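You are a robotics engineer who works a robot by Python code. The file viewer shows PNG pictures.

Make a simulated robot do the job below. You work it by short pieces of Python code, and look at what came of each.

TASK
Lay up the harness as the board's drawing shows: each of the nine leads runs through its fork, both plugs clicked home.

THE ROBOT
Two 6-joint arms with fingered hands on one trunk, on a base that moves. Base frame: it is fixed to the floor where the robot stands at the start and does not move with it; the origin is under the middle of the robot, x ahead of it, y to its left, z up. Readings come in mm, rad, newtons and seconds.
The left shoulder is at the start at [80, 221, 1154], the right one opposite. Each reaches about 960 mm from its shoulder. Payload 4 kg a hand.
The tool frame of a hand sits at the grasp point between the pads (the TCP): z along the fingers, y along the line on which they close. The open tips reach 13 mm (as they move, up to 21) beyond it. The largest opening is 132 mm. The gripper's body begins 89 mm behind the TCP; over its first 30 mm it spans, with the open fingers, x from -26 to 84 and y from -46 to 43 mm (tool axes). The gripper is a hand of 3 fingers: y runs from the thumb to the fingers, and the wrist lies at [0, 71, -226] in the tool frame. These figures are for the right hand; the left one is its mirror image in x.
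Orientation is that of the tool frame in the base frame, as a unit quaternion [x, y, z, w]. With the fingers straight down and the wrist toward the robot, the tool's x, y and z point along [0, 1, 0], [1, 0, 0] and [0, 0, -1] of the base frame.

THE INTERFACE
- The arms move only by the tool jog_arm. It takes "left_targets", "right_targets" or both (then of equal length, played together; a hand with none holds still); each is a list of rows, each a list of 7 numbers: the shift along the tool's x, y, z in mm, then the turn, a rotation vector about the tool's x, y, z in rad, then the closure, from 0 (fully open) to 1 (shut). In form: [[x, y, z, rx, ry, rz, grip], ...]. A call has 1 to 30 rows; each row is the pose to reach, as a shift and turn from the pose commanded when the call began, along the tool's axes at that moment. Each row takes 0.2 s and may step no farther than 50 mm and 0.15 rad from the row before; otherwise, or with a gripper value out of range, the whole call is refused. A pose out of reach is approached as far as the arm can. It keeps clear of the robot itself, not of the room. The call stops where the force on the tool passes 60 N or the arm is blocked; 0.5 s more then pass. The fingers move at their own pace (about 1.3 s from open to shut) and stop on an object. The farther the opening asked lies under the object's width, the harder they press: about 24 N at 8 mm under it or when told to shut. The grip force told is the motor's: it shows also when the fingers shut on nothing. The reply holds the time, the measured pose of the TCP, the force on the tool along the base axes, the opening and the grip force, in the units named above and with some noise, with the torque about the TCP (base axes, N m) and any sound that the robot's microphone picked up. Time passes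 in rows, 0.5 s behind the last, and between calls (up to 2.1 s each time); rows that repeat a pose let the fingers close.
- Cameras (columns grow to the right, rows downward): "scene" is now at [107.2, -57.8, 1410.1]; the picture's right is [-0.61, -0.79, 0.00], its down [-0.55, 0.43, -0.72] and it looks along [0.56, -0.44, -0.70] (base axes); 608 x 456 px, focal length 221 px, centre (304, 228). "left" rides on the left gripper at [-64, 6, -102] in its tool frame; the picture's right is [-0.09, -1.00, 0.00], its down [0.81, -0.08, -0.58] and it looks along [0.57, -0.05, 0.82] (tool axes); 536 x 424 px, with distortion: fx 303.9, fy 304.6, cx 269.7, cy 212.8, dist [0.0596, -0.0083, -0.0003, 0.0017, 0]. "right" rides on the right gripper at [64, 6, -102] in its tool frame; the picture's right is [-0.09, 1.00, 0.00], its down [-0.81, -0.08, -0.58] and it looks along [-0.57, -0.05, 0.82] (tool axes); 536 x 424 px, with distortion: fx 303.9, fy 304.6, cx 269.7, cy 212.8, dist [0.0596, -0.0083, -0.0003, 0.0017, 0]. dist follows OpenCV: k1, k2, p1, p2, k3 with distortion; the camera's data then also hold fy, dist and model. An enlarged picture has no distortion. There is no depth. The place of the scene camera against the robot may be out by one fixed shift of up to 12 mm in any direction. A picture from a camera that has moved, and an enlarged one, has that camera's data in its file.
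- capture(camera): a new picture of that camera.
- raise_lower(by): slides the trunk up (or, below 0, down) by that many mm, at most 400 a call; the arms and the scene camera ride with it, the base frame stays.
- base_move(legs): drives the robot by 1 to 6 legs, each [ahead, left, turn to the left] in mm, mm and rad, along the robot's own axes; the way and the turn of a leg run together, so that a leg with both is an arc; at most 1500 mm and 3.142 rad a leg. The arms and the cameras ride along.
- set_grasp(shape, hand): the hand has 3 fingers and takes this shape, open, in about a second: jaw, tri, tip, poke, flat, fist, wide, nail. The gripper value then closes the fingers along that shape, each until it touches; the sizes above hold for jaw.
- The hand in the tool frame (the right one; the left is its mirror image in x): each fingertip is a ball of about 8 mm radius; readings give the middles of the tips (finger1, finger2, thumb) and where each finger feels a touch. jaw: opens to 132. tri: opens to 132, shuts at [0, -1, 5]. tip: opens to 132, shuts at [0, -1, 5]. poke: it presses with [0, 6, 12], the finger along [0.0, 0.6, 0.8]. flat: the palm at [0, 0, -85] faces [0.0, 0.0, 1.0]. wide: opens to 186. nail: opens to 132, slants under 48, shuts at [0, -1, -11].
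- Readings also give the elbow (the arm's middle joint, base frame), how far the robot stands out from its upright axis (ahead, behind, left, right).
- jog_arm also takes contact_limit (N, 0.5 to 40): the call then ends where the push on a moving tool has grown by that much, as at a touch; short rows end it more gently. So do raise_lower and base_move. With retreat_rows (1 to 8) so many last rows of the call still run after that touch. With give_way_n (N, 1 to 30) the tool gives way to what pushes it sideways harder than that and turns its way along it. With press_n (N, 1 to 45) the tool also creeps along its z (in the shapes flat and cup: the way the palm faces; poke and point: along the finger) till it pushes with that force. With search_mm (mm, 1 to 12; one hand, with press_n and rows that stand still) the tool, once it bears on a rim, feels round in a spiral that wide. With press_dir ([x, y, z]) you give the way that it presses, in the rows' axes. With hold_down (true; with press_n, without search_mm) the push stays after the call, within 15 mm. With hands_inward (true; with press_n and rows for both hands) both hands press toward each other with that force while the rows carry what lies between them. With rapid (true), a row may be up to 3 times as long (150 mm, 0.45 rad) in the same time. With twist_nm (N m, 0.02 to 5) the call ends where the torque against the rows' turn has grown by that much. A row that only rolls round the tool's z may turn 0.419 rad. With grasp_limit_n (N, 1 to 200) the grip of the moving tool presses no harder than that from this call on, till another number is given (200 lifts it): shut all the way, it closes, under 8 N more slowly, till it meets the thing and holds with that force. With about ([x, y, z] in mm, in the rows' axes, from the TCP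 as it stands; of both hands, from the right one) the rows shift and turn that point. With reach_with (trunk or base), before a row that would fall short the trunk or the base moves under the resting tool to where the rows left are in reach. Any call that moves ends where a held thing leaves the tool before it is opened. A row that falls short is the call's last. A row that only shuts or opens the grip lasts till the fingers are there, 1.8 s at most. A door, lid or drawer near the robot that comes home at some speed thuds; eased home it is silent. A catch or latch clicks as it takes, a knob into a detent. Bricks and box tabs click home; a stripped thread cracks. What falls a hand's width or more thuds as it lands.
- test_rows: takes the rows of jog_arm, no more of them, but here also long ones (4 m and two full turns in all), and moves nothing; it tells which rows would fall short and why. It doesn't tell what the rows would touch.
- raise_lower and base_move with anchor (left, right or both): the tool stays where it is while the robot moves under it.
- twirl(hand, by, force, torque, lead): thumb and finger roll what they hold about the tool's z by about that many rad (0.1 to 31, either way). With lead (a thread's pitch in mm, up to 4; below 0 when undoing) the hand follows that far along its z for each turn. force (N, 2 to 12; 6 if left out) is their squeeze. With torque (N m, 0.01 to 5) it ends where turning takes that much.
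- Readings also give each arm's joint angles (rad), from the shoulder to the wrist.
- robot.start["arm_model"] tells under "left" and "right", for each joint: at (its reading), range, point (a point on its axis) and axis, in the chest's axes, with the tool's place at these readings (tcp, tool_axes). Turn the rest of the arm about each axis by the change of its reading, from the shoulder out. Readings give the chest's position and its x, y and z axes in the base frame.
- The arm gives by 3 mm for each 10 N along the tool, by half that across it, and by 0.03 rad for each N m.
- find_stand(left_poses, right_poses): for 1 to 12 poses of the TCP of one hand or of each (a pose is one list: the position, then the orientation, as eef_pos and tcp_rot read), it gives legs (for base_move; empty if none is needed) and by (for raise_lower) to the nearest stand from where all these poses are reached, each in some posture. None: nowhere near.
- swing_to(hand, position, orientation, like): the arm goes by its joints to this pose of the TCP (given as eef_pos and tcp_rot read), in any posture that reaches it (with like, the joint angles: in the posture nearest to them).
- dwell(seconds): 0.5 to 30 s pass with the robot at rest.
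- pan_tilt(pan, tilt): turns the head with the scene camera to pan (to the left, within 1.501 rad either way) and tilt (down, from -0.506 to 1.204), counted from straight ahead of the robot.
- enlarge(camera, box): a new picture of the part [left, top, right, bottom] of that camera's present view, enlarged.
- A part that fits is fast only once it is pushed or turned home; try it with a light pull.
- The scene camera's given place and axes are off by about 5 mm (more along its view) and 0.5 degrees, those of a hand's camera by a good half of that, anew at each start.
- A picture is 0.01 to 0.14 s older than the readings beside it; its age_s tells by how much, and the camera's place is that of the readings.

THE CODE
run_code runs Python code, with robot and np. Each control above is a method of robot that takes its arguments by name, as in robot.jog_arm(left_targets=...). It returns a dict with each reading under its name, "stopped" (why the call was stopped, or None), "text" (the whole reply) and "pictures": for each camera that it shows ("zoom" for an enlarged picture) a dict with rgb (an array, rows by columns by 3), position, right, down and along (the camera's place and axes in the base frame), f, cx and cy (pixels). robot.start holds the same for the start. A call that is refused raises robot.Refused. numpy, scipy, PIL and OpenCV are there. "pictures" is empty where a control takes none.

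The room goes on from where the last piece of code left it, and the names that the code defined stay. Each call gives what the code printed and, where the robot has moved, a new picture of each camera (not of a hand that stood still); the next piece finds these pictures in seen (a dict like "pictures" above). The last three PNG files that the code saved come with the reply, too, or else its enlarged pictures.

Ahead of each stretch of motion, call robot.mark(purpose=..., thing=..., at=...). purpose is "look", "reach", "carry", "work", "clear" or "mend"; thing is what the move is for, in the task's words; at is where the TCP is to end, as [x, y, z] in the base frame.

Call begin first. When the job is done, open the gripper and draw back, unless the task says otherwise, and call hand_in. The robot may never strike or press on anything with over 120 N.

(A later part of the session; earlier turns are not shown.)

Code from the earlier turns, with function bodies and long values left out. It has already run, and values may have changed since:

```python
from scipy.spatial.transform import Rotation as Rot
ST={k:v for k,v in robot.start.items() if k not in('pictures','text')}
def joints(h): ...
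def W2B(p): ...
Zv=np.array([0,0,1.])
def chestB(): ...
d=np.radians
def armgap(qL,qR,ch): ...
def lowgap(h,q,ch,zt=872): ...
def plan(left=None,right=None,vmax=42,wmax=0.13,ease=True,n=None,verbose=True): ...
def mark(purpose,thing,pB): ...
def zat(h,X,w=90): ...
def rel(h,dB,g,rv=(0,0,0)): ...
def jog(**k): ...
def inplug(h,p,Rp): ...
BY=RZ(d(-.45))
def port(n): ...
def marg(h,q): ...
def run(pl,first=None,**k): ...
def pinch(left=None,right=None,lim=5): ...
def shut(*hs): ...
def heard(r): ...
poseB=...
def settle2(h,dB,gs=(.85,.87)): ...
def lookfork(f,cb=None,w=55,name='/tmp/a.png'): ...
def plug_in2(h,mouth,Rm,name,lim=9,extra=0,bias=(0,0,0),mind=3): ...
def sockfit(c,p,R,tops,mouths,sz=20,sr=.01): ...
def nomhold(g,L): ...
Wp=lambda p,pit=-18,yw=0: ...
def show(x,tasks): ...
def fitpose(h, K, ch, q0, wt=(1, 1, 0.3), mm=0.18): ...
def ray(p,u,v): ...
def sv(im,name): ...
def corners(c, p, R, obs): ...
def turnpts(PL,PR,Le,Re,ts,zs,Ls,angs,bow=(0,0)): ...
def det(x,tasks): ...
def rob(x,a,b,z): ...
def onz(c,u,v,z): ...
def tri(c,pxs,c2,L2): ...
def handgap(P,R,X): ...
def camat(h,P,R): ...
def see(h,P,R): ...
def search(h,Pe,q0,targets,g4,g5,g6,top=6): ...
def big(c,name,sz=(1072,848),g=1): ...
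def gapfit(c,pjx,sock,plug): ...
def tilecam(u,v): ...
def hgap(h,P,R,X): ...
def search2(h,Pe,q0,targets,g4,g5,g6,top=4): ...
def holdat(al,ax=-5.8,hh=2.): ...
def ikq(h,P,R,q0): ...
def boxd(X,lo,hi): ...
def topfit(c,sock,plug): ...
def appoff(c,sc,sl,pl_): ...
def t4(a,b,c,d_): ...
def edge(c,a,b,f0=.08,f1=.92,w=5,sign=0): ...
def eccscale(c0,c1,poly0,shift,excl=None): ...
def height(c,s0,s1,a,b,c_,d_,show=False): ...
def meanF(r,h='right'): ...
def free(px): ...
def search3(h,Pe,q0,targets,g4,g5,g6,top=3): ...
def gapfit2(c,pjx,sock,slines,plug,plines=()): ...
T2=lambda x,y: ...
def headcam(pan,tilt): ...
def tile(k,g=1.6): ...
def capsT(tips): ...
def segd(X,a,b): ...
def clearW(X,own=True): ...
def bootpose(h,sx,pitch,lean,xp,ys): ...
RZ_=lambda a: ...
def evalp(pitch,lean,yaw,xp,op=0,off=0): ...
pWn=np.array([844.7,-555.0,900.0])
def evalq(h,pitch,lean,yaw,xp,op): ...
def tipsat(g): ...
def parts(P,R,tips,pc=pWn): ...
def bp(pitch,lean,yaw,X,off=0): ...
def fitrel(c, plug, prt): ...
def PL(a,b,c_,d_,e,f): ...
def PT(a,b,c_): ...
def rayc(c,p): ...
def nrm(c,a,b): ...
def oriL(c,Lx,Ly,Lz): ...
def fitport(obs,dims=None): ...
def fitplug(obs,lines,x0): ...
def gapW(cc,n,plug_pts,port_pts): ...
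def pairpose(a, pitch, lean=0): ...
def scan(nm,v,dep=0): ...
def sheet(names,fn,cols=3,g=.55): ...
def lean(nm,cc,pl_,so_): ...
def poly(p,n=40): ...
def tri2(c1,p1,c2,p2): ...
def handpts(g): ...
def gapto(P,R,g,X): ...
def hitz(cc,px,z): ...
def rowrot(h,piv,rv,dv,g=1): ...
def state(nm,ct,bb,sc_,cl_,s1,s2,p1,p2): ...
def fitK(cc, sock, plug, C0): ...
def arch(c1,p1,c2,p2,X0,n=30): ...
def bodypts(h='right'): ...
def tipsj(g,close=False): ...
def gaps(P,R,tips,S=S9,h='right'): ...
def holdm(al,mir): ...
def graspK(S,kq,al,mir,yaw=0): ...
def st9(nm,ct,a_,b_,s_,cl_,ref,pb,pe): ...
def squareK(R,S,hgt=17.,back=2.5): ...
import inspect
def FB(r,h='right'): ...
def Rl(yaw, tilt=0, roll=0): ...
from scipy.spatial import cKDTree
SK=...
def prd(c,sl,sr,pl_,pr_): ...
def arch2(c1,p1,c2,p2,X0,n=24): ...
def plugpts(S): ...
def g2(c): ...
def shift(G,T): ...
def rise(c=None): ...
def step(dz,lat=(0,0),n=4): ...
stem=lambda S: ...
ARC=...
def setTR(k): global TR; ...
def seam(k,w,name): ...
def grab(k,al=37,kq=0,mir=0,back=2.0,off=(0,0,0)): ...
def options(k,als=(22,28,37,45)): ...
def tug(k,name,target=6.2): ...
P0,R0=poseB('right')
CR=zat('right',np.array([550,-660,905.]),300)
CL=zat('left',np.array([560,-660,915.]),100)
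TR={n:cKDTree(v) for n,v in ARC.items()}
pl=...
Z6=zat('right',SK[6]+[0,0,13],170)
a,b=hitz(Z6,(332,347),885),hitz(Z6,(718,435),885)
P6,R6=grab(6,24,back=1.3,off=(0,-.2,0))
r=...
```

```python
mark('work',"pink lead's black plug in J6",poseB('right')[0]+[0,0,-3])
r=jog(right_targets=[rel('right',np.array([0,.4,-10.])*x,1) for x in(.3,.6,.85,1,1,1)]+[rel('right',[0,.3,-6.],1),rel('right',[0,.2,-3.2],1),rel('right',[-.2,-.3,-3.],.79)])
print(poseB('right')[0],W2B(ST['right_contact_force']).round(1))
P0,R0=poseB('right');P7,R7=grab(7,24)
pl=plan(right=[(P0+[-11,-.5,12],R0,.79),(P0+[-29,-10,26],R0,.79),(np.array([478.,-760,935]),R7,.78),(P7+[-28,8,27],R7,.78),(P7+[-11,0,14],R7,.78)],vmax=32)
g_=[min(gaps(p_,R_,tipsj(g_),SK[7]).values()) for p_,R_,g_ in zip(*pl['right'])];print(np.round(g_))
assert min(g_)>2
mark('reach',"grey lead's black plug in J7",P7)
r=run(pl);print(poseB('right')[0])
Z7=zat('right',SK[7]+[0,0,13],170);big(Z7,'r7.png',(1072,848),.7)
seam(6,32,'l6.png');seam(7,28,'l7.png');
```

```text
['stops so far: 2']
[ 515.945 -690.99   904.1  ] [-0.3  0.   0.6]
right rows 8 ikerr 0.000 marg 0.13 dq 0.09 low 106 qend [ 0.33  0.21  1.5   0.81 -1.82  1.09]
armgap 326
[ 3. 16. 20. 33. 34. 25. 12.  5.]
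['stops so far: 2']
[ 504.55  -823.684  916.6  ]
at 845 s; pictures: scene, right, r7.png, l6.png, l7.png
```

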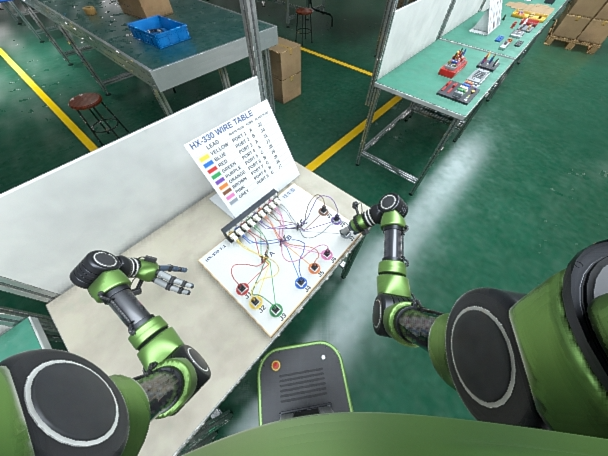

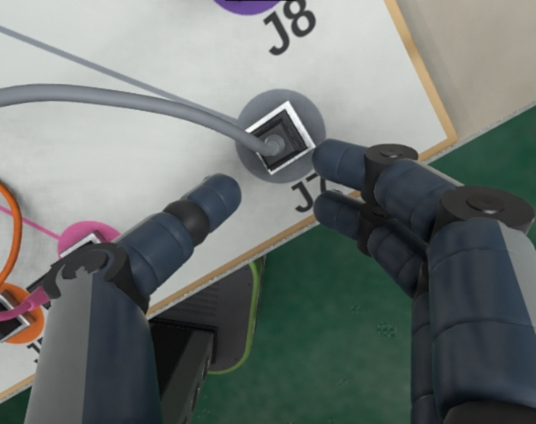

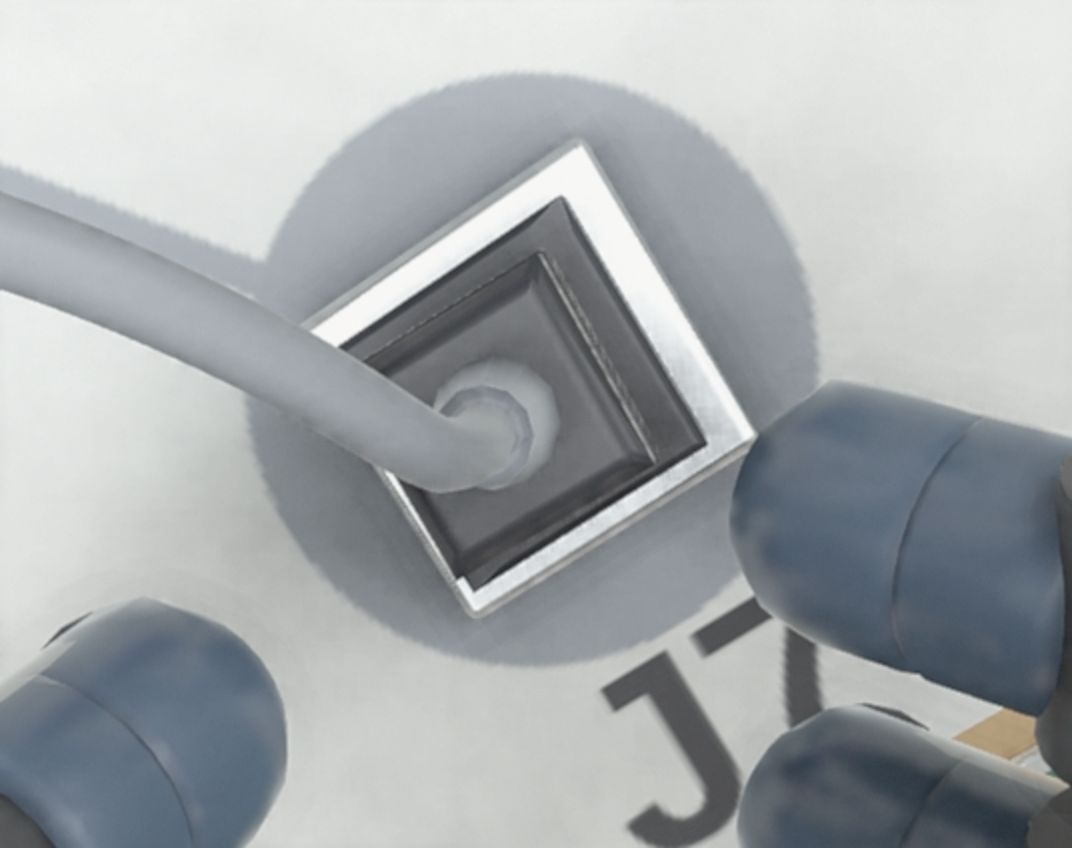

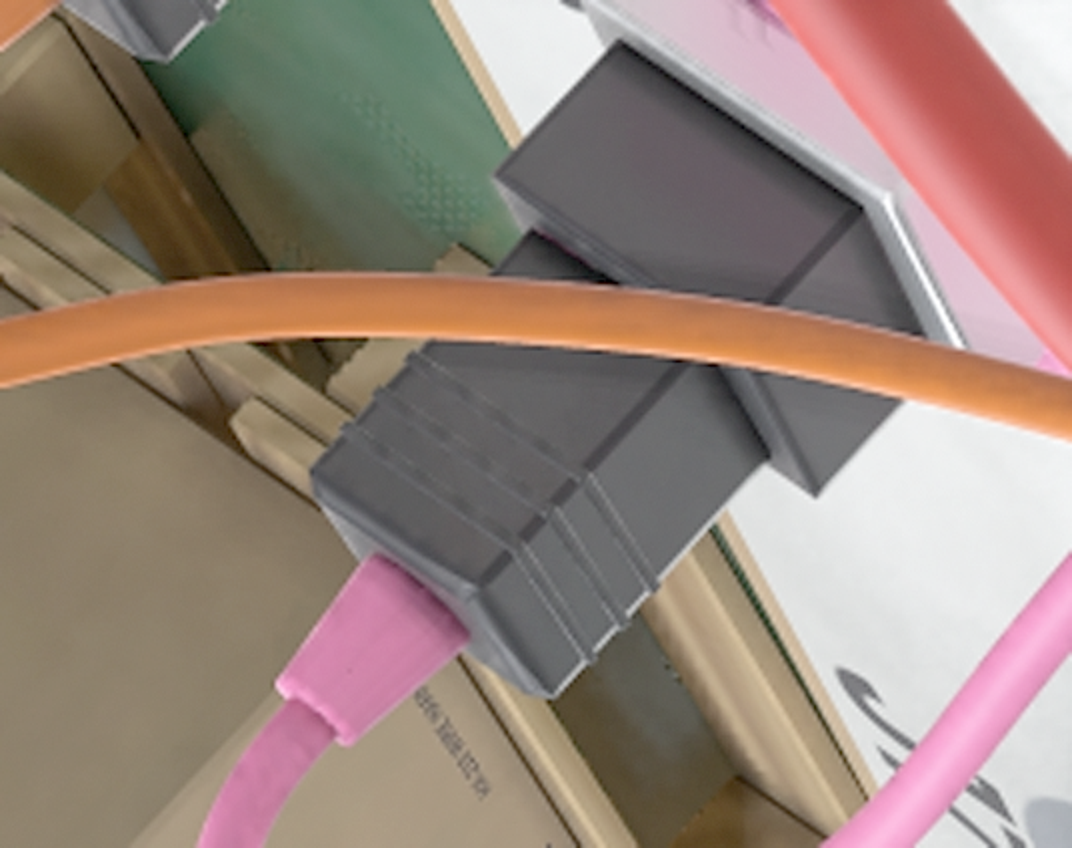

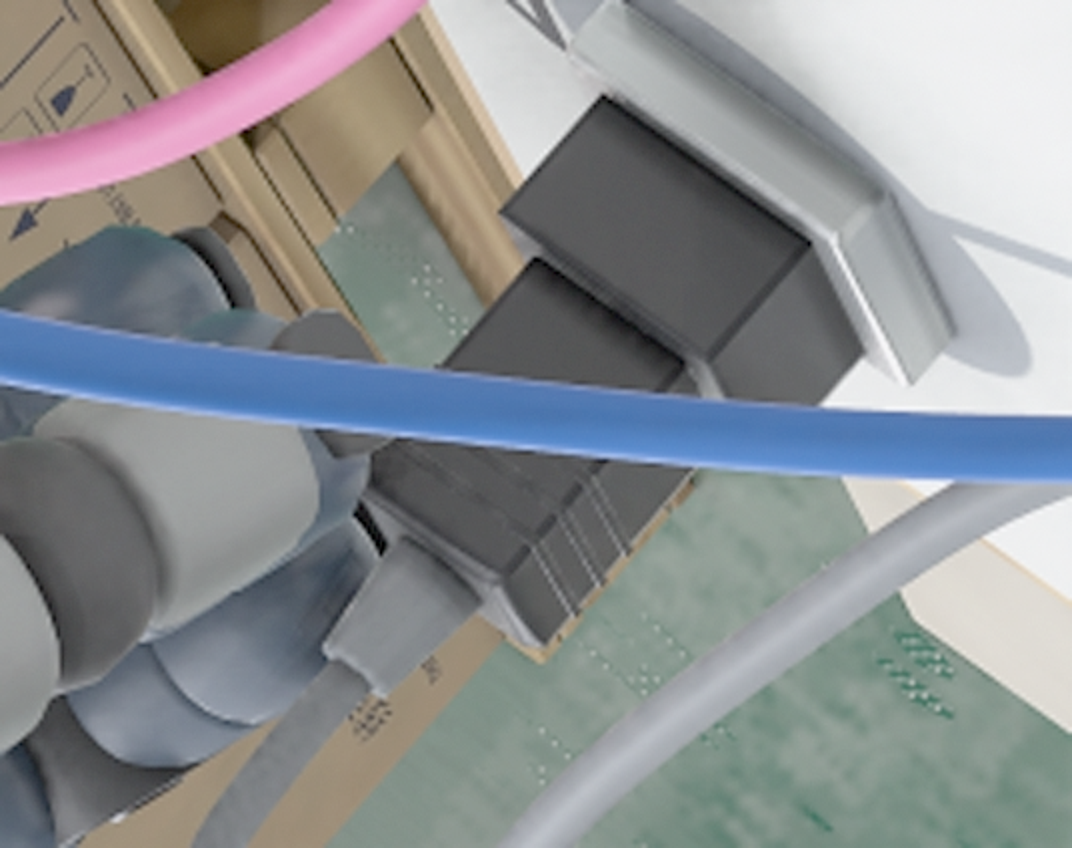

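```python
a,b=hitz(Z7,(561,197),885),hitz(Z7,(473,592),885);print((a+b)/2,SK[7],np.linalg.norm(a-b));SK[7]=(a+b)/2
P7,R7=grab(7,24,back=1.3,off=(0,0,0))
r=pinch(right=(P7,R7))
if not r['stopped']:
    r=shut('right');inplug('right',SK[7],np.eye(3));seam(7,28,'l0.png')
    tug(7,"grey lead's black plug in J7",5.8)
seam(7,28,'l7.png');
```

```text
[ 520.294 -832.111  885.   ] [ 519. -834.  885.] 29.71294456915453
['stops so far: 2']
t 846.4 right [ 514.9 -824.6  901.6] F [0.5 0.1 0.2] w 29.5 gf 0.0 tips [[12.3, 22.4, 5.1], [-11.9, 21.5, 5.1], [0.4, -23.6, 3.7]] []
['stops so far: 2']
t 848.5 right [ 515.1 -824.1  901.5] F [0.4 1.  0.2] w 3.7 gf 13.1 tips [[11.8, 18.8, 5.1], [-12.9, 1.7, 3.0], [0.3, -5.6, 2.7]] [('right_touch', [[8.8, 13.0, 5.4], None, [1.7, -1.0, 2.6]])]
right tips [[-2.7, -14.5, 14.2], [-15.8, 12.2, 9.7], [-1.5, 12.6, 14.3]] touch [[-2.4, -8.0, 13.3], None, [-2.5, 7.9, 14.6]]
['stops so far: 2']
pinched [ 0.6  0.7 -0. ]
[0.4 0.3 2.5]
['stops so far: 2']
pull [ 0.4  1.4 -4.8] [ 1.6  1.  -5.3] [ 515.2 -824.2  903.4] []
at 851 s; pictures: scene, right, l0.png, l7.png
```

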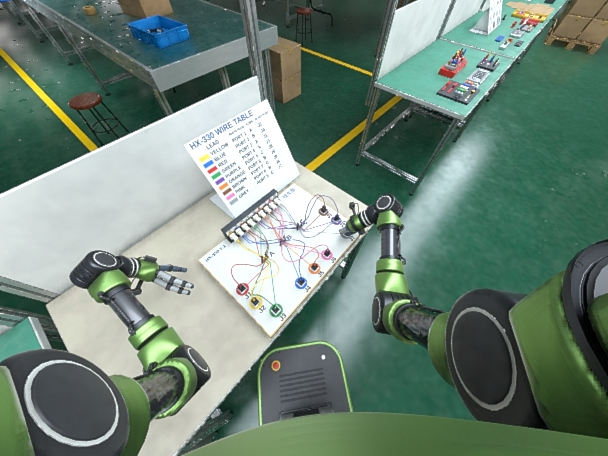

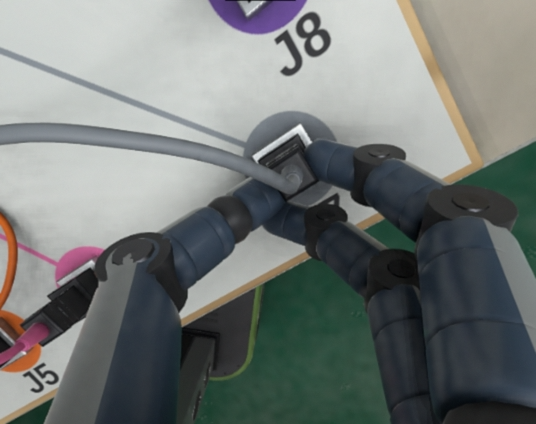

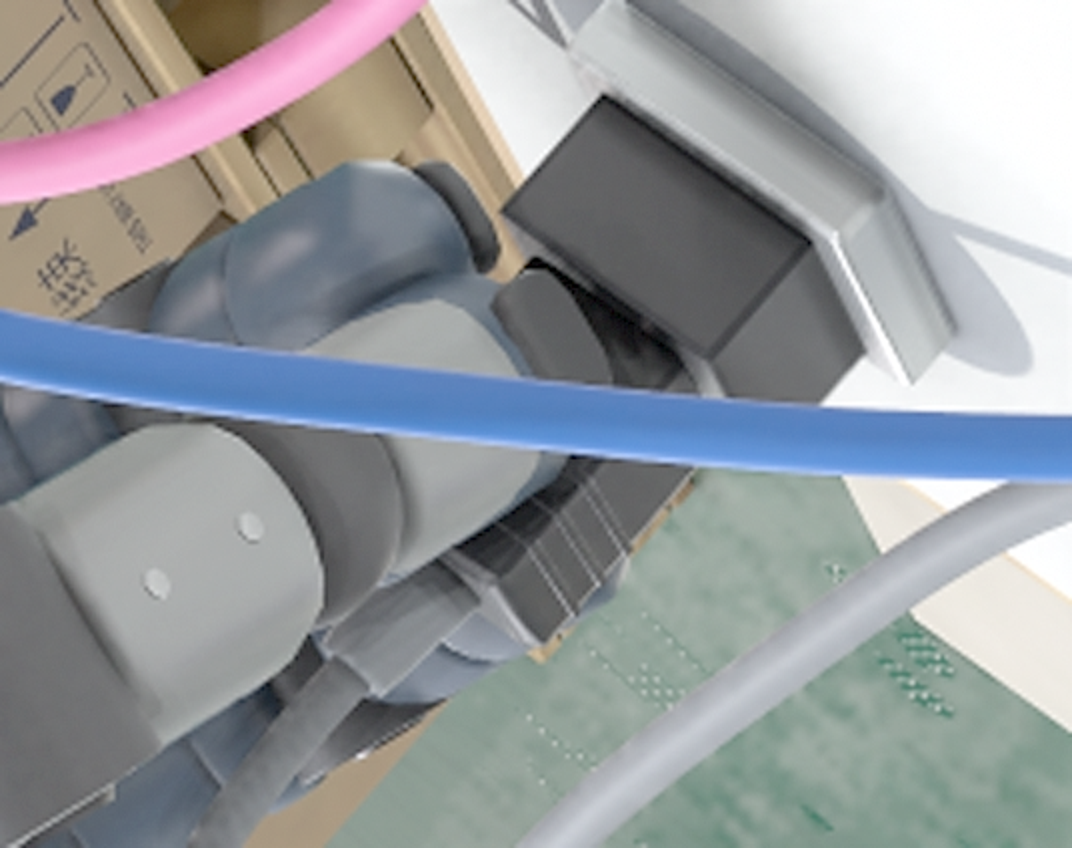

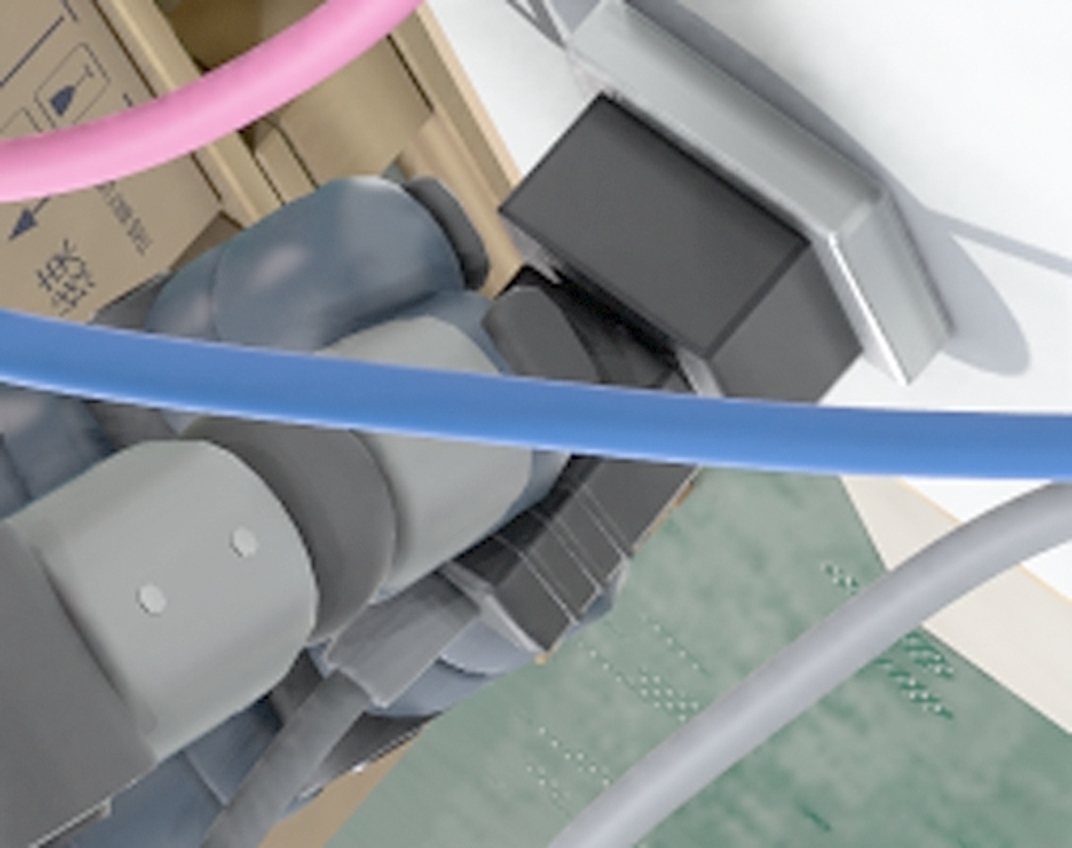

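```python
r=jog(right_targets=[rel('right',[0,.6,.8],1)]*6)
print(FB(r),W2B(ST['right_contact_force']).round(1),poseB('right')[0],heard(r))
seam(7,28,'l7.png');
```

```text
['stops so far: 2']
[-0.   1.2 -5.4] [-0.7  1.9 -4.9] [ 515.55 -824.05  903.5 ] []
at 852 s; pictures: scene, l7.png
```

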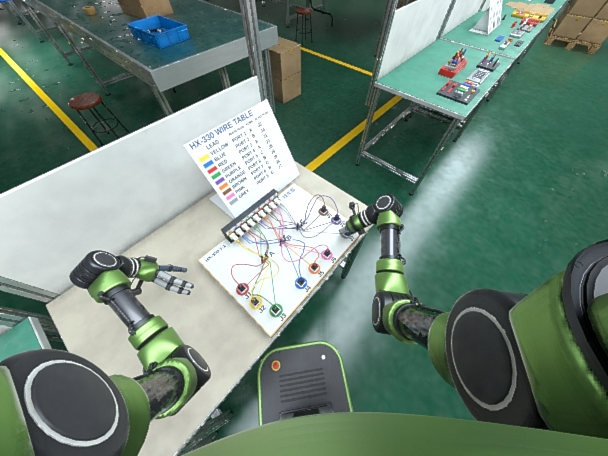

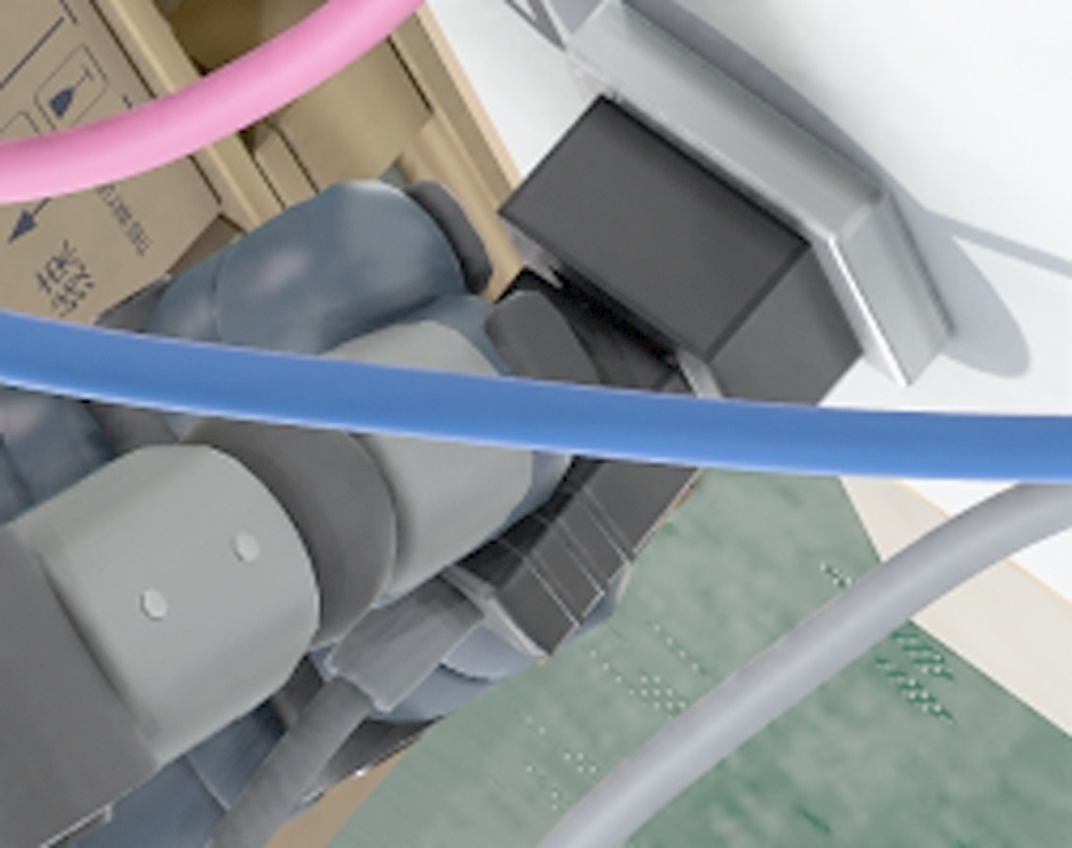

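```python
r=jog(right_targets=[rel('right',[-.2,.6,1.1],1)]*6)
print(FB(r),W2B(ST['right_contact_force']).round(1),poseB('right')[0],heard(r))
seam(7,28,'l7.png');
```

```text
['stops so far: 2']
[ 0.2  0.4 -6.3] [ 0.7 -1.2 -7.3] [ 516.375 -825.364  904.   ] []
at 854 s; pictures: scene, l7.png
```

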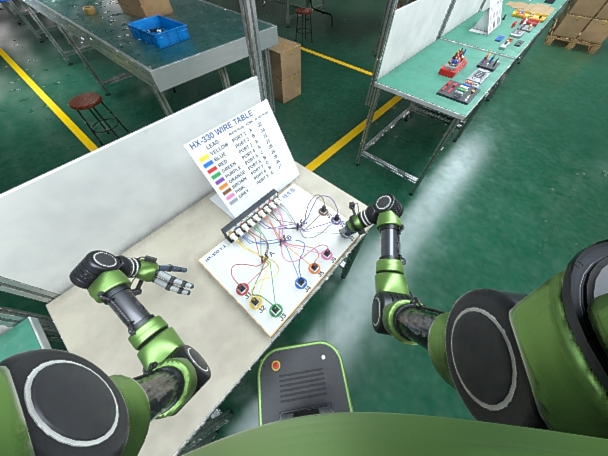

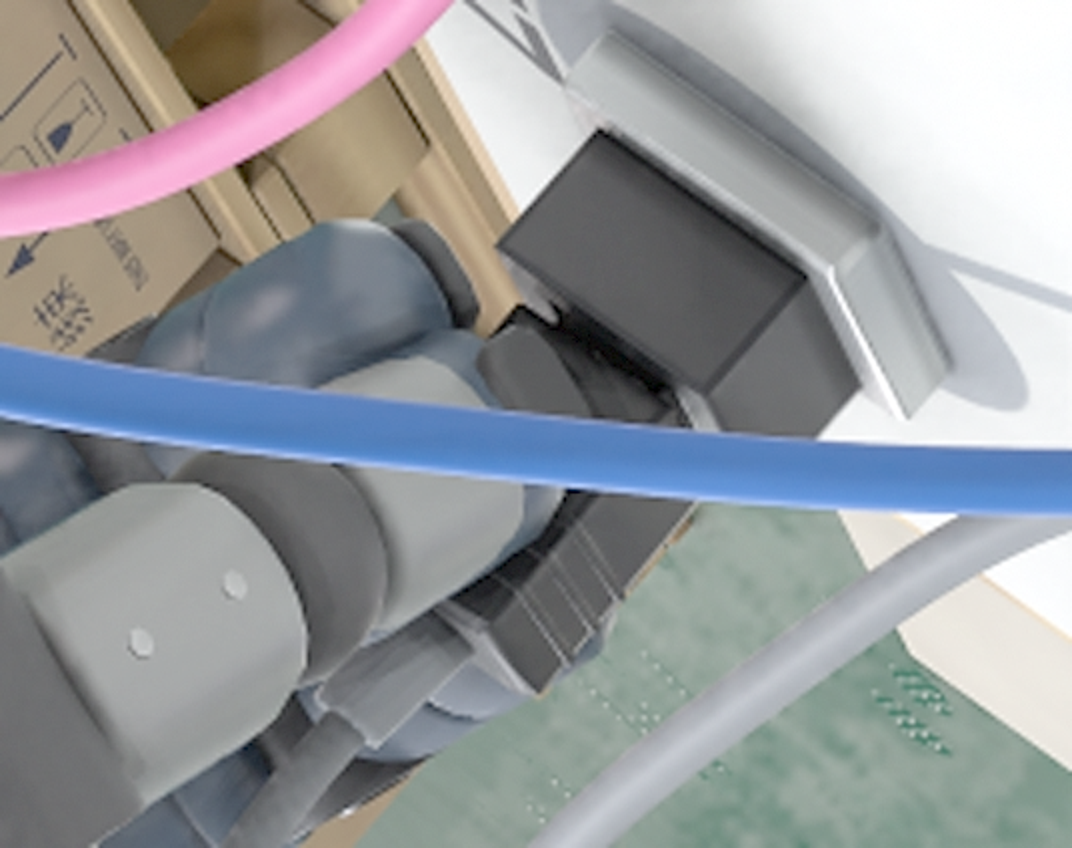

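```python
mark('work',"grey lead's black plug in J7",poseB('right')[0]+[0,0,-4])
r=jog(right_targets=[rel('right',np.array([0,0,-13.5])*x,1) for x in(.3,.6,.85,1,1,1)])
f=W2B(ST['right_contact_force']);print(f.round(1));seam(7,28,'l0.png')
z=f[2]/1.9
r=jog(right_targets=[rel('right',[0,0,z*.55],1),rel('right',[0,-.2,z],1),rel('right',[-.2,-.6,z+.3],.78)])
print(poseB('right')[0],W2B(ST['right_contact_force']).round(1));seam(7,28,'l7.png')
```

```text
['stops so far: 2']
[ 1.1  0.8 14.2]
['stops so far: 2']
[ 514.535 -824.154  901.8  ] [ 0.3 -0.1 -0.8]
at 857 s; pictures: scene, right, l0.png, l7.png
```

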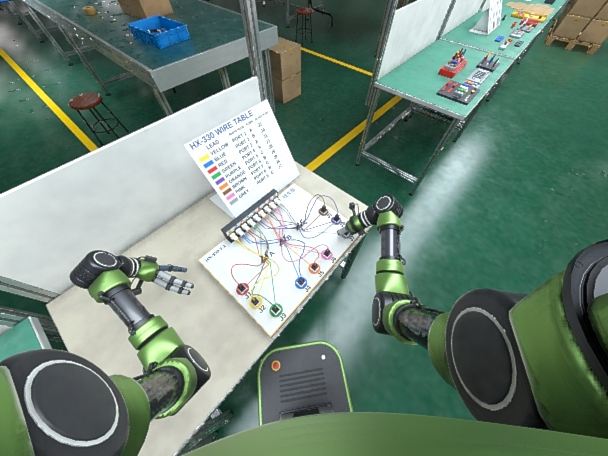

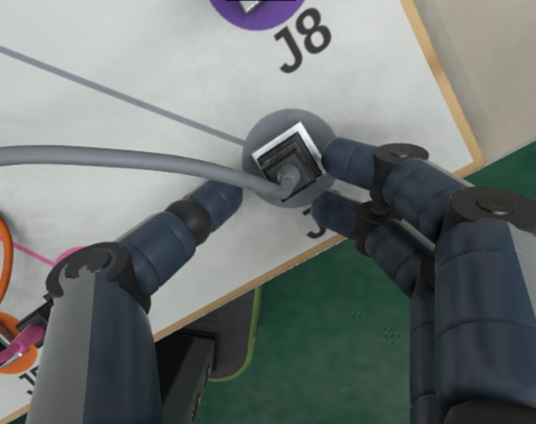

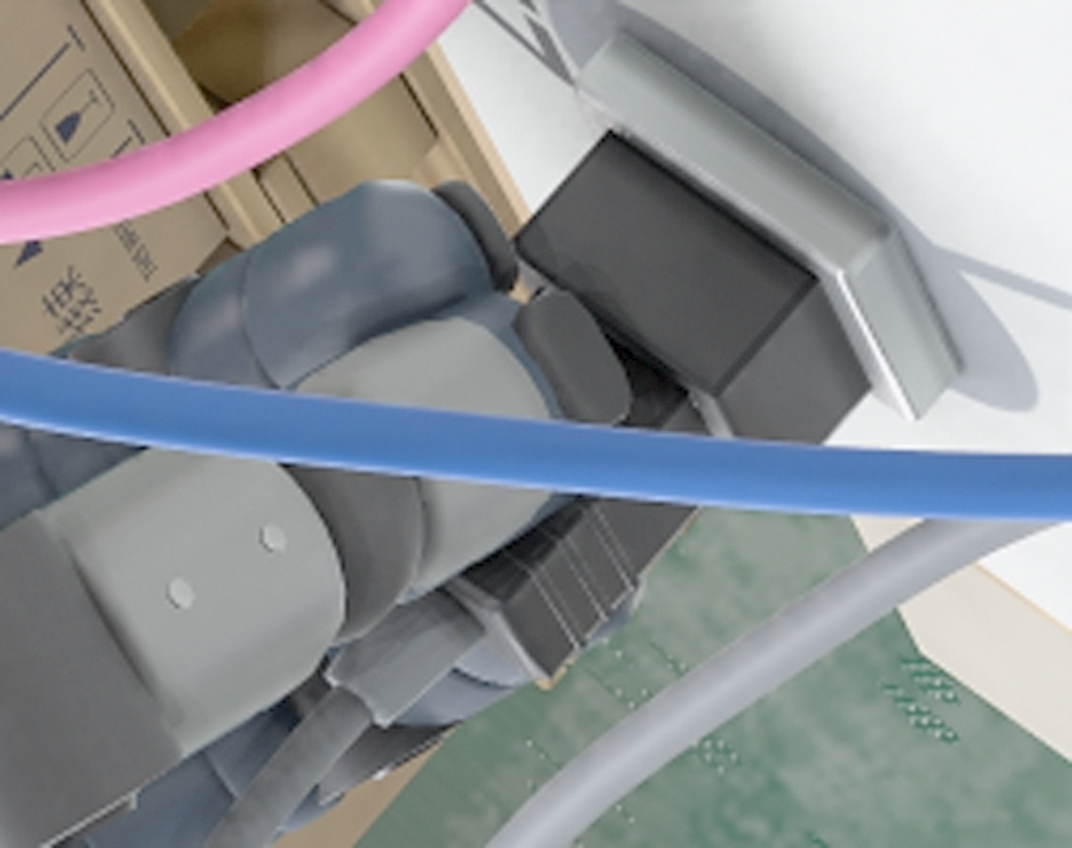

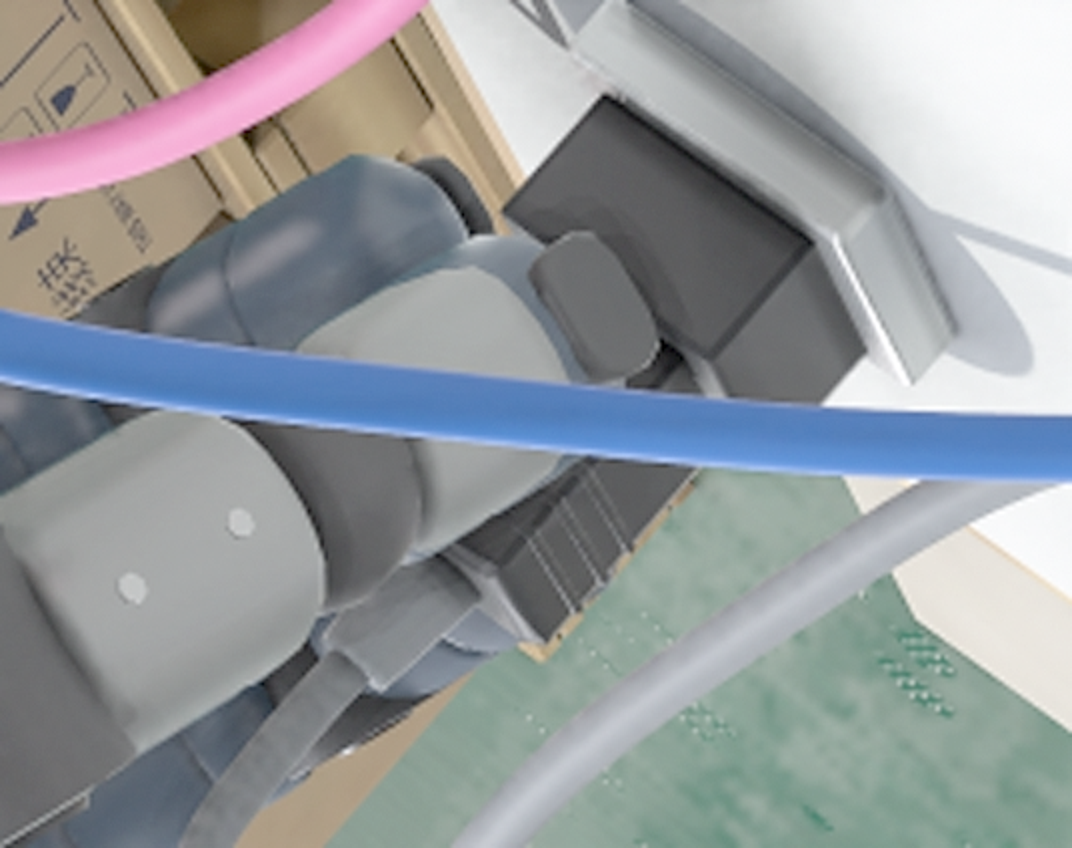

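```python
P6=np.array([857.,-651,900.]);print(BY,pWn)
ks=list(globals().keys());i0=ks.index('clearW');i1=ks.index('state')
for k in ks[i0:i1]:
    v=globals()[k]
    if isinstance(v,np.ndarray) and v.size<=9: print(k,v.round(2).tolist())
    elif isinstance(v,(int,float,np.floating)): print(k,round(float(v),3))
    else: print(k,type(v).__name__)
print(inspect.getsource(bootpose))
```

```text
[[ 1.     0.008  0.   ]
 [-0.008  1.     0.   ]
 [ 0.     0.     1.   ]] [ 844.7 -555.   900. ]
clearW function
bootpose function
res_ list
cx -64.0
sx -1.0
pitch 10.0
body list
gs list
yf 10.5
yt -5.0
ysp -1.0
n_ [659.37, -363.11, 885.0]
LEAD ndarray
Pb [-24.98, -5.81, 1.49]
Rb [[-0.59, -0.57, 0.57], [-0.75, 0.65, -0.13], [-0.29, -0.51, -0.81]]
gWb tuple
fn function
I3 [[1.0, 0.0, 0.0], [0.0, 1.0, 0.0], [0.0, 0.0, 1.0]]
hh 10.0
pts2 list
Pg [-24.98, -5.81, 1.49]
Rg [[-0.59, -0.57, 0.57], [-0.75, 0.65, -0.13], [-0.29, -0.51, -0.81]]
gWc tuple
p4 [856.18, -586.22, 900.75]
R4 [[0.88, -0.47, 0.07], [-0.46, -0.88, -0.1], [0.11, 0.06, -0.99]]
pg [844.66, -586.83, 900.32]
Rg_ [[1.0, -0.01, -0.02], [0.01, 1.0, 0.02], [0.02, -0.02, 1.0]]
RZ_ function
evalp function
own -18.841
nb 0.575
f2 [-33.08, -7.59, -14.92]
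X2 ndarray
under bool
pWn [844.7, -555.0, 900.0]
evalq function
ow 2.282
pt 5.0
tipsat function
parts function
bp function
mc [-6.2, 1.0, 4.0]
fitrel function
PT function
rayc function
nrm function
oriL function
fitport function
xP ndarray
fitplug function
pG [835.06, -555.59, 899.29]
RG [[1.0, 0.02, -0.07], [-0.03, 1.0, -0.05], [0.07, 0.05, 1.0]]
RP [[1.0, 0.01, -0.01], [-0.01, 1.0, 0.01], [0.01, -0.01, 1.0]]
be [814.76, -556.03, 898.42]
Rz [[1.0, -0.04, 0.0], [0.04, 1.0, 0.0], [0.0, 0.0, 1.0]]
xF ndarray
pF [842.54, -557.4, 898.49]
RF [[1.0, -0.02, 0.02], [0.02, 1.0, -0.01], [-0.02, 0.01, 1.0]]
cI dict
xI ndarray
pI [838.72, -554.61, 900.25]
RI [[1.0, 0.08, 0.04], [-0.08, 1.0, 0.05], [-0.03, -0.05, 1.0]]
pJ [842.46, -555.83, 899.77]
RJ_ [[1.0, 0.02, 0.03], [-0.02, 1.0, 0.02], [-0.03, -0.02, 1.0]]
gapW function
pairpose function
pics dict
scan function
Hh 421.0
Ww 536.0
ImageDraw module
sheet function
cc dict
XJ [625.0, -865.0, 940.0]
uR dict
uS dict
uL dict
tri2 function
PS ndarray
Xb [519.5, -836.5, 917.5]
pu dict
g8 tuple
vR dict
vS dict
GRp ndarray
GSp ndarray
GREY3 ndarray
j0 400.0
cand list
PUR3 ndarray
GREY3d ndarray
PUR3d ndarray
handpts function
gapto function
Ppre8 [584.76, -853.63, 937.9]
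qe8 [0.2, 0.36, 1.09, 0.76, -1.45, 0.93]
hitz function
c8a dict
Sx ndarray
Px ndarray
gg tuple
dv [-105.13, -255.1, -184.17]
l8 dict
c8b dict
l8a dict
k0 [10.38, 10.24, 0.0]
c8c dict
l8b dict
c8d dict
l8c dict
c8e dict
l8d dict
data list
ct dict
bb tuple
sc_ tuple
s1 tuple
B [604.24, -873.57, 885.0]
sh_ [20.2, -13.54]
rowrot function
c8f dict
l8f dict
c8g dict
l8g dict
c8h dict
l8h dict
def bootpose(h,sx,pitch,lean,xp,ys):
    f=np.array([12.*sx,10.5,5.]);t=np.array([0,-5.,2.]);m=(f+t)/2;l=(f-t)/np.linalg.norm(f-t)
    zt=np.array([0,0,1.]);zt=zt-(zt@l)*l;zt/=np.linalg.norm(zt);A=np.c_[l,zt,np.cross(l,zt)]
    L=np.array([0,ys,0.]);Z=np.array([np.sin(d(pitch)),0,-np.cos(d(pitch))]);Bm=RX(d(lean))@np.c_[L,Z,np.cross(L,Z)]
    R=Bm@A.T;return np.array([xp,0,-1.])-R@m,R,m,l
at 857 s; pictures: none, as the robot has not moved
```

```python
SW=zat('scene',np.array([815,-620,900.]),84);big(SW,'sw.png',(1216,912),.9)
LW=zat('left',np.array([815,-570,900.]),110);big(LW,'lw.png',(1072,848),.9)
print(SW['position'],LW['position'])
```

```text
[ 327.354 -332.407 1712.   ] [ 839.204 -155.841 1018.857]
at 857 s; pictures: sw.png, lw.png
```

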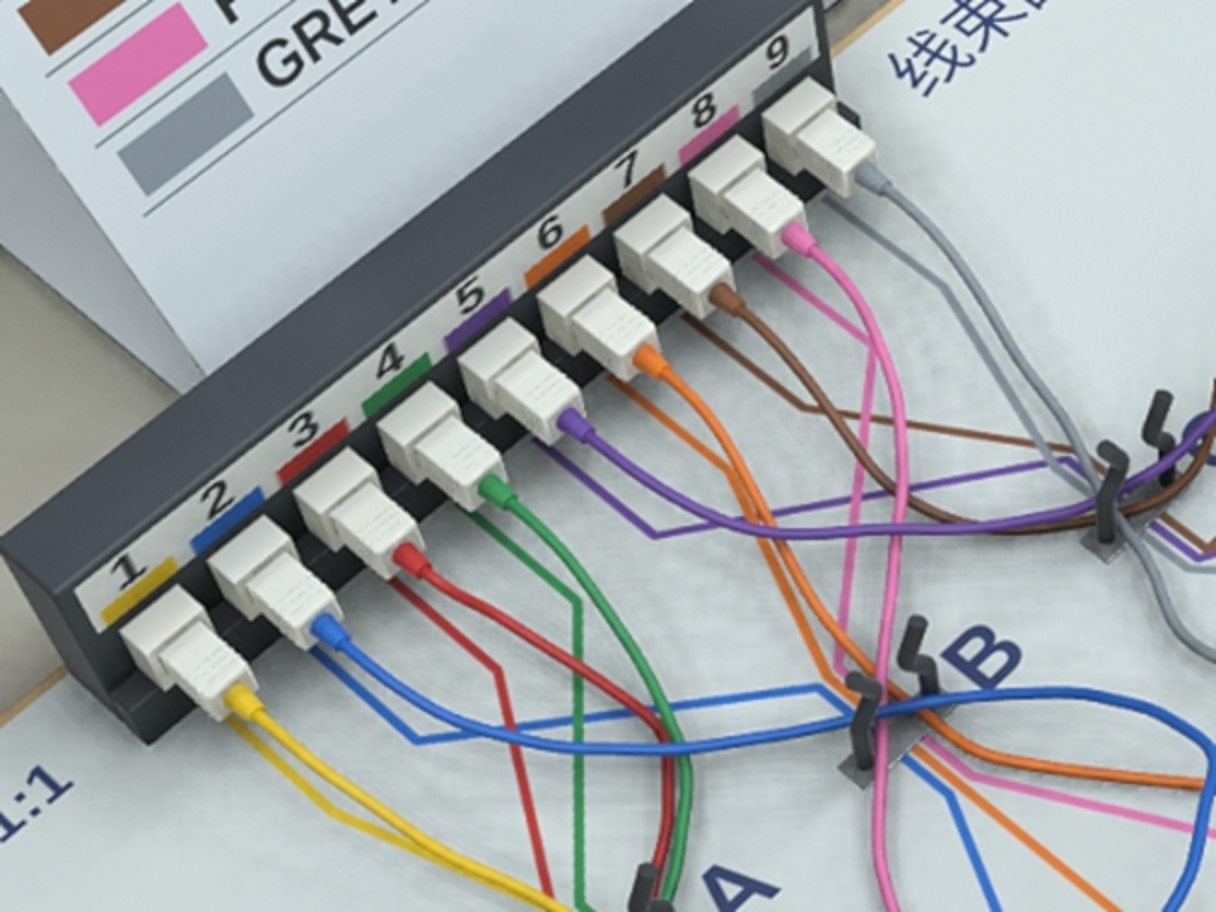

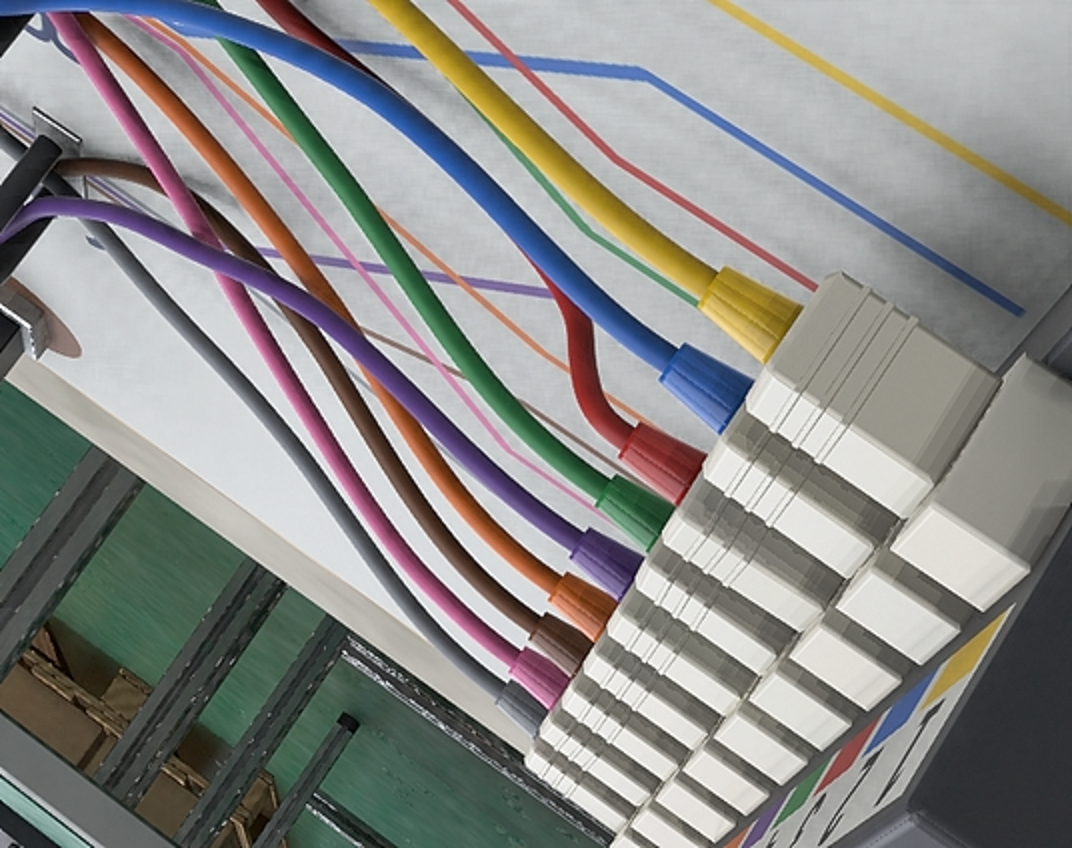

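```python
PX={1:([(706,290),(640,245),(560,185),(480,110),(400,20)],[(258,712),(290,745),(330,782),(390,825),(450,858)]),
2:([(668,362),(600,315),(520,240),(440,155),(340,75)],[(345,642),(380,675),(420,708),(480,735),(560,748)]),
3:([(627,440),(595,415),(580,360),(570,305),(530,255)],[(426,568),(470,598),(540,640),(620,690),(660,725)]),
4:([(602,490),(540,440),(470,365),(400,265),(320,150)],[(513,502),(545,525),(580,565),(620,625),(655,690),(680,760)]),
5:([(577,543),(510,495),(430,425),(350,345),(270,285)],[(590,437),(625,465),(670,498),(730,523),(800,533),(900,530)]),
6:([(556,588),(490,540),(430,465),(370,375),(300,265)],[(664,371),(695,400),(725,450),(755,510),(790,580),(830,635)]),
7:([(535,630),(470,580),(410,505),(340,385),(270,285)],[(743,309),(775,340),(812,395),(850,450),(900,497),(960,520)]),
8:([(517,660),(450,615),(385,540),(320,440),(240,305)],[(813,248),(845,278),(875,330),(897,410),(902,500),(893,590)]),
9:([(502,695),(445,645),(380,565),(310,465),(230,375)],[(888,188),(925,215),(965,270),(1010,350),(1065,425),(1100,490)])}
NM={1:'yellow',2:'blue',3:'red',4:'green',5:'purple',6:'orange',7:'brown',8:'pink',9:'grey'}
LD={}
for n,(a,b) in PX.items():
    X0=port(n)+[-32.5,0,0];X,E=arch(LW,a,SW,b,X0,22);LD[n]=X-X0
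    print(n,tri2(LW,a[0],SW,b[0])[0].round(1),X0.round(1),[np.round([np.interp(-u,-LD[n][:,0],LD[n][:,j]) for j in(1,2)],1).tolist() for u in(-6,-12,-24,-36,-48)],E.max().round(1))
```

```text
1 [ 827.6 -493.7  899.1] [ 825.8 -491.   900. ] [[0.4, 0.0], [0.8, -0.1], [1.0, -1.3], [0.2, -4.2], [-2.0, -8.5]] 0.1
2 [ 827.2 -526.   898.3] [ 825.5 -523.   900. ] [[0.4, 0.1], [0.5, -0.3], [0.1, -2.8], [-2.5, -6.8], [-8.0, -10.4]] 0.1
3 [ 827.2 -558.2  900.3] [ 825.3 -555.   900. ] [[-0.8, -1.1], [-3.6, -7.7], [-8.7, -17.2], [-9.1, -17.5], [-9.1, -17.5]] 0.1
4 [ 826.7 -591.7  898.4] [ 825. -587.  900.] [[-0.9, -0.6], [-1.2, -1.5], [-0.4, -4.1], [1.5, -8.2], [4.3, -12.5]] 0.1
5 [ 826.6 -623.2  898.8] [ 824.8 -619.   900. ] [[0.1, 0.0], [-0.0, -0.2], [-0.6, -1.8], [-3.0, -4.6], [-8.3, -8.0]] 0.1
6 [ 827.  -655.1  899. ] [ 824.5 -651.   900. ] [[0.2, 0.3], [0.7, -0.0], [3.4, -2.8], [7.3, -6.7], [11.8, -11.0]] 0.1
7 [ 826.5 -688.2  898.9] [ 824.2 -683.   900. ] [[0.5, 0.2], [1.0, -0.2], [3.2, -2.8], [6.1, -7.3], [8.6, -12.9]] 0.1
8 [ 826.4 -719.6  898.7] [ 824. -715.  900.] [[0.5, 0.6], [1.2, 0.7], [4.0, -0.9], [8.7, -4.1], [15.4, -8.1]] 0.2
9 [ 826.2 -753.1  898.4] [ 823.7 -747.   900. ] [[-0.7, -0.5], [-1.0, -1.4], [0.3, -4.1], [3.4, -7.5], [7.2, -11.5]] 0.2
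at 857 s; pictures: none, as the robot has not moved
```

```python
def leadat(n,u): return np.array([-u,*[np.interp(u,-LD[n][:,0],LD[n][:,j]) for j in(1,2)]])
BE={n:port(n)+[-31,0,-.6] for n in range(1,10)}
def leadgrip(n,lean=0,pitch=None,um=14.):
    a,b,m=leadat(n,um-12),leadat(n,um+12),leadat(n,um);x=(a-b)/np.linalg.norm(a-b)
    if pitch is not None: x=np.r_[x[:2]/np.linalg.norm(x[:2])*np.cos(d(pitch)),np.sin(d(pitch))]
    y=np.cross(-Zv,x);y/=np.linalg.norm(y);R=np.c_[x,y,np.cross(x,y)];R=Rot.from_rotvec(x*d(lean)).as_matrix()@R
    return BE[n]+(m+(a+b)/2)/2-R@np.array([0,-.3,4.2]),R
ch=chestB();q=joints('right')
for lean_ in(0,-12,12):
  q=joints('right')
  for n in(9,8,7,6,5,4,2,1):
    P_,R_=leadgrip(n,lean_);q,e=ikq('right',P_,R_,q)
    print(lean_,n,P_.round(0),R_[:,2].round(2),round(e,3),q.round(2),round(marg('right',q),2),round(lowgap('right',q,ch)),round(armgap(joints('left'),q,ch)))
```

```text
0 9 [ 810. -748.  901.] [ 0.18 -0.01 -0.98] 0.19 [-0.18  1.08  0.03  0.67 -1.38  0.8 ] -0.42 119 320
0 8 [ 811. -713.  904.] [ 0.07 -0.01 -1.  ] 0.176 [-0.24  1.08  0.03  0.67 -1.33  1.03] -0.42 120 315
0 7 [ 811. -682.  903.] [ 0.14 -0.02 -0.99] 0.1 [-0.27  1.06  0.03  0.72 -1.28  0.96] -0.42 110 312
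0 6 [ 811. -650.  903.] [ 0.14 -0.02 -0.99] 0.06 [-0.32  1.06  0.03  0.75 -1.24  0.99] -0.42 105 307
0 5 [ 812. -620.  903.] [ 0.09  0.   -1.  ] 0.105 [-0.36  1.07  0.03  0.67 -1.37  0.94] -0.42 112 290
0 4 [ 812. -588.  901.] [ 0.18 -0.   -0.98] 0.0 [-0.4   0.96  0.21  0.75 -1.32  0.96] -0.24 96 262
0 2 [ 812. -523.  902.] [ 0.14  0.   -0.99] 2.425 [-0.48  1.27  0.16  1.18 -1.99 -3.  ] -0.29 338 268
0 1 [ 813. -491.  903.] [ 0.07 -0.   -1.  ] 2.038 [-0.57  1.15  0.18  0.84 -1.28 -3.  ] -0.27 209 110
-12 9 [ 811. -747.  901.] [ 0.17 -0.22 -0.96] 0.114 [-0.24  1.07  0.06  0.53 -1.22  0.9 ] -0.39 107 315
-12 8 [ 811. -712.  904.] [ 0.03 -0.22 -0.98] 0.128 [-0.31  1.08  0.06  0.5  -1.22  1.15] -0.39 112 309
-12 7 [ 811. -681.  902.] [ 0.11 -0.23 -0.97] 0.039 [-0.34  1.08  0.03  0.56 -1.13  1.08] -0.42 106 304
-12 6 [ 811. -649.  903.] [ 0.11 -0.23 -0.97] 0.0 [-0.39  1.    0.17  0.56 -1.16  1.16] -0.28 96 296
-12 5 [ 812. -619.  903.] [ 0.09 -0.2  -0.97] 0.037 [-0.43  1.01  0.15  0.51 -1.28  1.07] -0.3 100 268
-12 4 [ 812. -587.  901.] [ 0.18 -0.21 -0.96] 2.34 [-0.55  1.11  0.45  0.52 -1.91 -3.  ] 0.0 277 226
-12 2 [ 812. -522.  902.] [ 0.14 -0.21 -0.97] 2.239 [-0.6   1.08  0.43  0.64 -1.23 -3.  ] -0.02 234 124
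-12 1 [ 813. -490.  903.] [ 0.06 -0.21 -0.98] 2.086 [-0.65  1.05  0.43  0.59 -1.27 -3.  ] -0.02 212 85
12 9 [ 810. -748.  901.] [ 0.19  0.2  -0.96] 0.293 [-0.12  1.07  0.03  0.77 -1.55  0.73] -0.42 128 323
12 8 [ 811. -714.  903.] [ 0.1   0.19 -0.98] 0.248 [-0.17  1.07  0.03  0.81 -1.48  0.95] -0.42 127 321
12 7 [ 811. -682.  902.] [ 0.17  0.18 -0.97] 0.177 [-0.21  1.05  0.03  0.86 -1.43  0.87] -0.42 117 318
12 6 [ 811. -651.  902.] [ 0.17  0.18 -0.97] 0.13 [-0.25  1.04  0.03  0.89 -1.39  0.9 ] -0.42 111 314
12 5 [ 812. -620.  903.] [ 0.08  0.21 -0.97] 0.192 [-0.3   1.06  0.03  0.79 -1.52  0.86] -0.42 120 301
12 4 [ 812. -589.  901.] [ 0.18  0.21 -0.96] 0.097 [-0.33  1.03  0.03  0.89 -1.42  0.81] -0.42 106 276
12 2 [ 812. -524.  902.] [ 0.14  0.21 -0.97] 0.067 [-0.43  1.03  0.03  0.91 -1.38  0.89] -0.42 104 215
12 1 [ 813. -491.  903.] [ 0.08  0.21 -0.98] 0.069 [-0.49  1.03  0.03  0.92 -1.35  1.01] -0.42 105 183
at 857 s; pictures: none, as the robot has not moved
```

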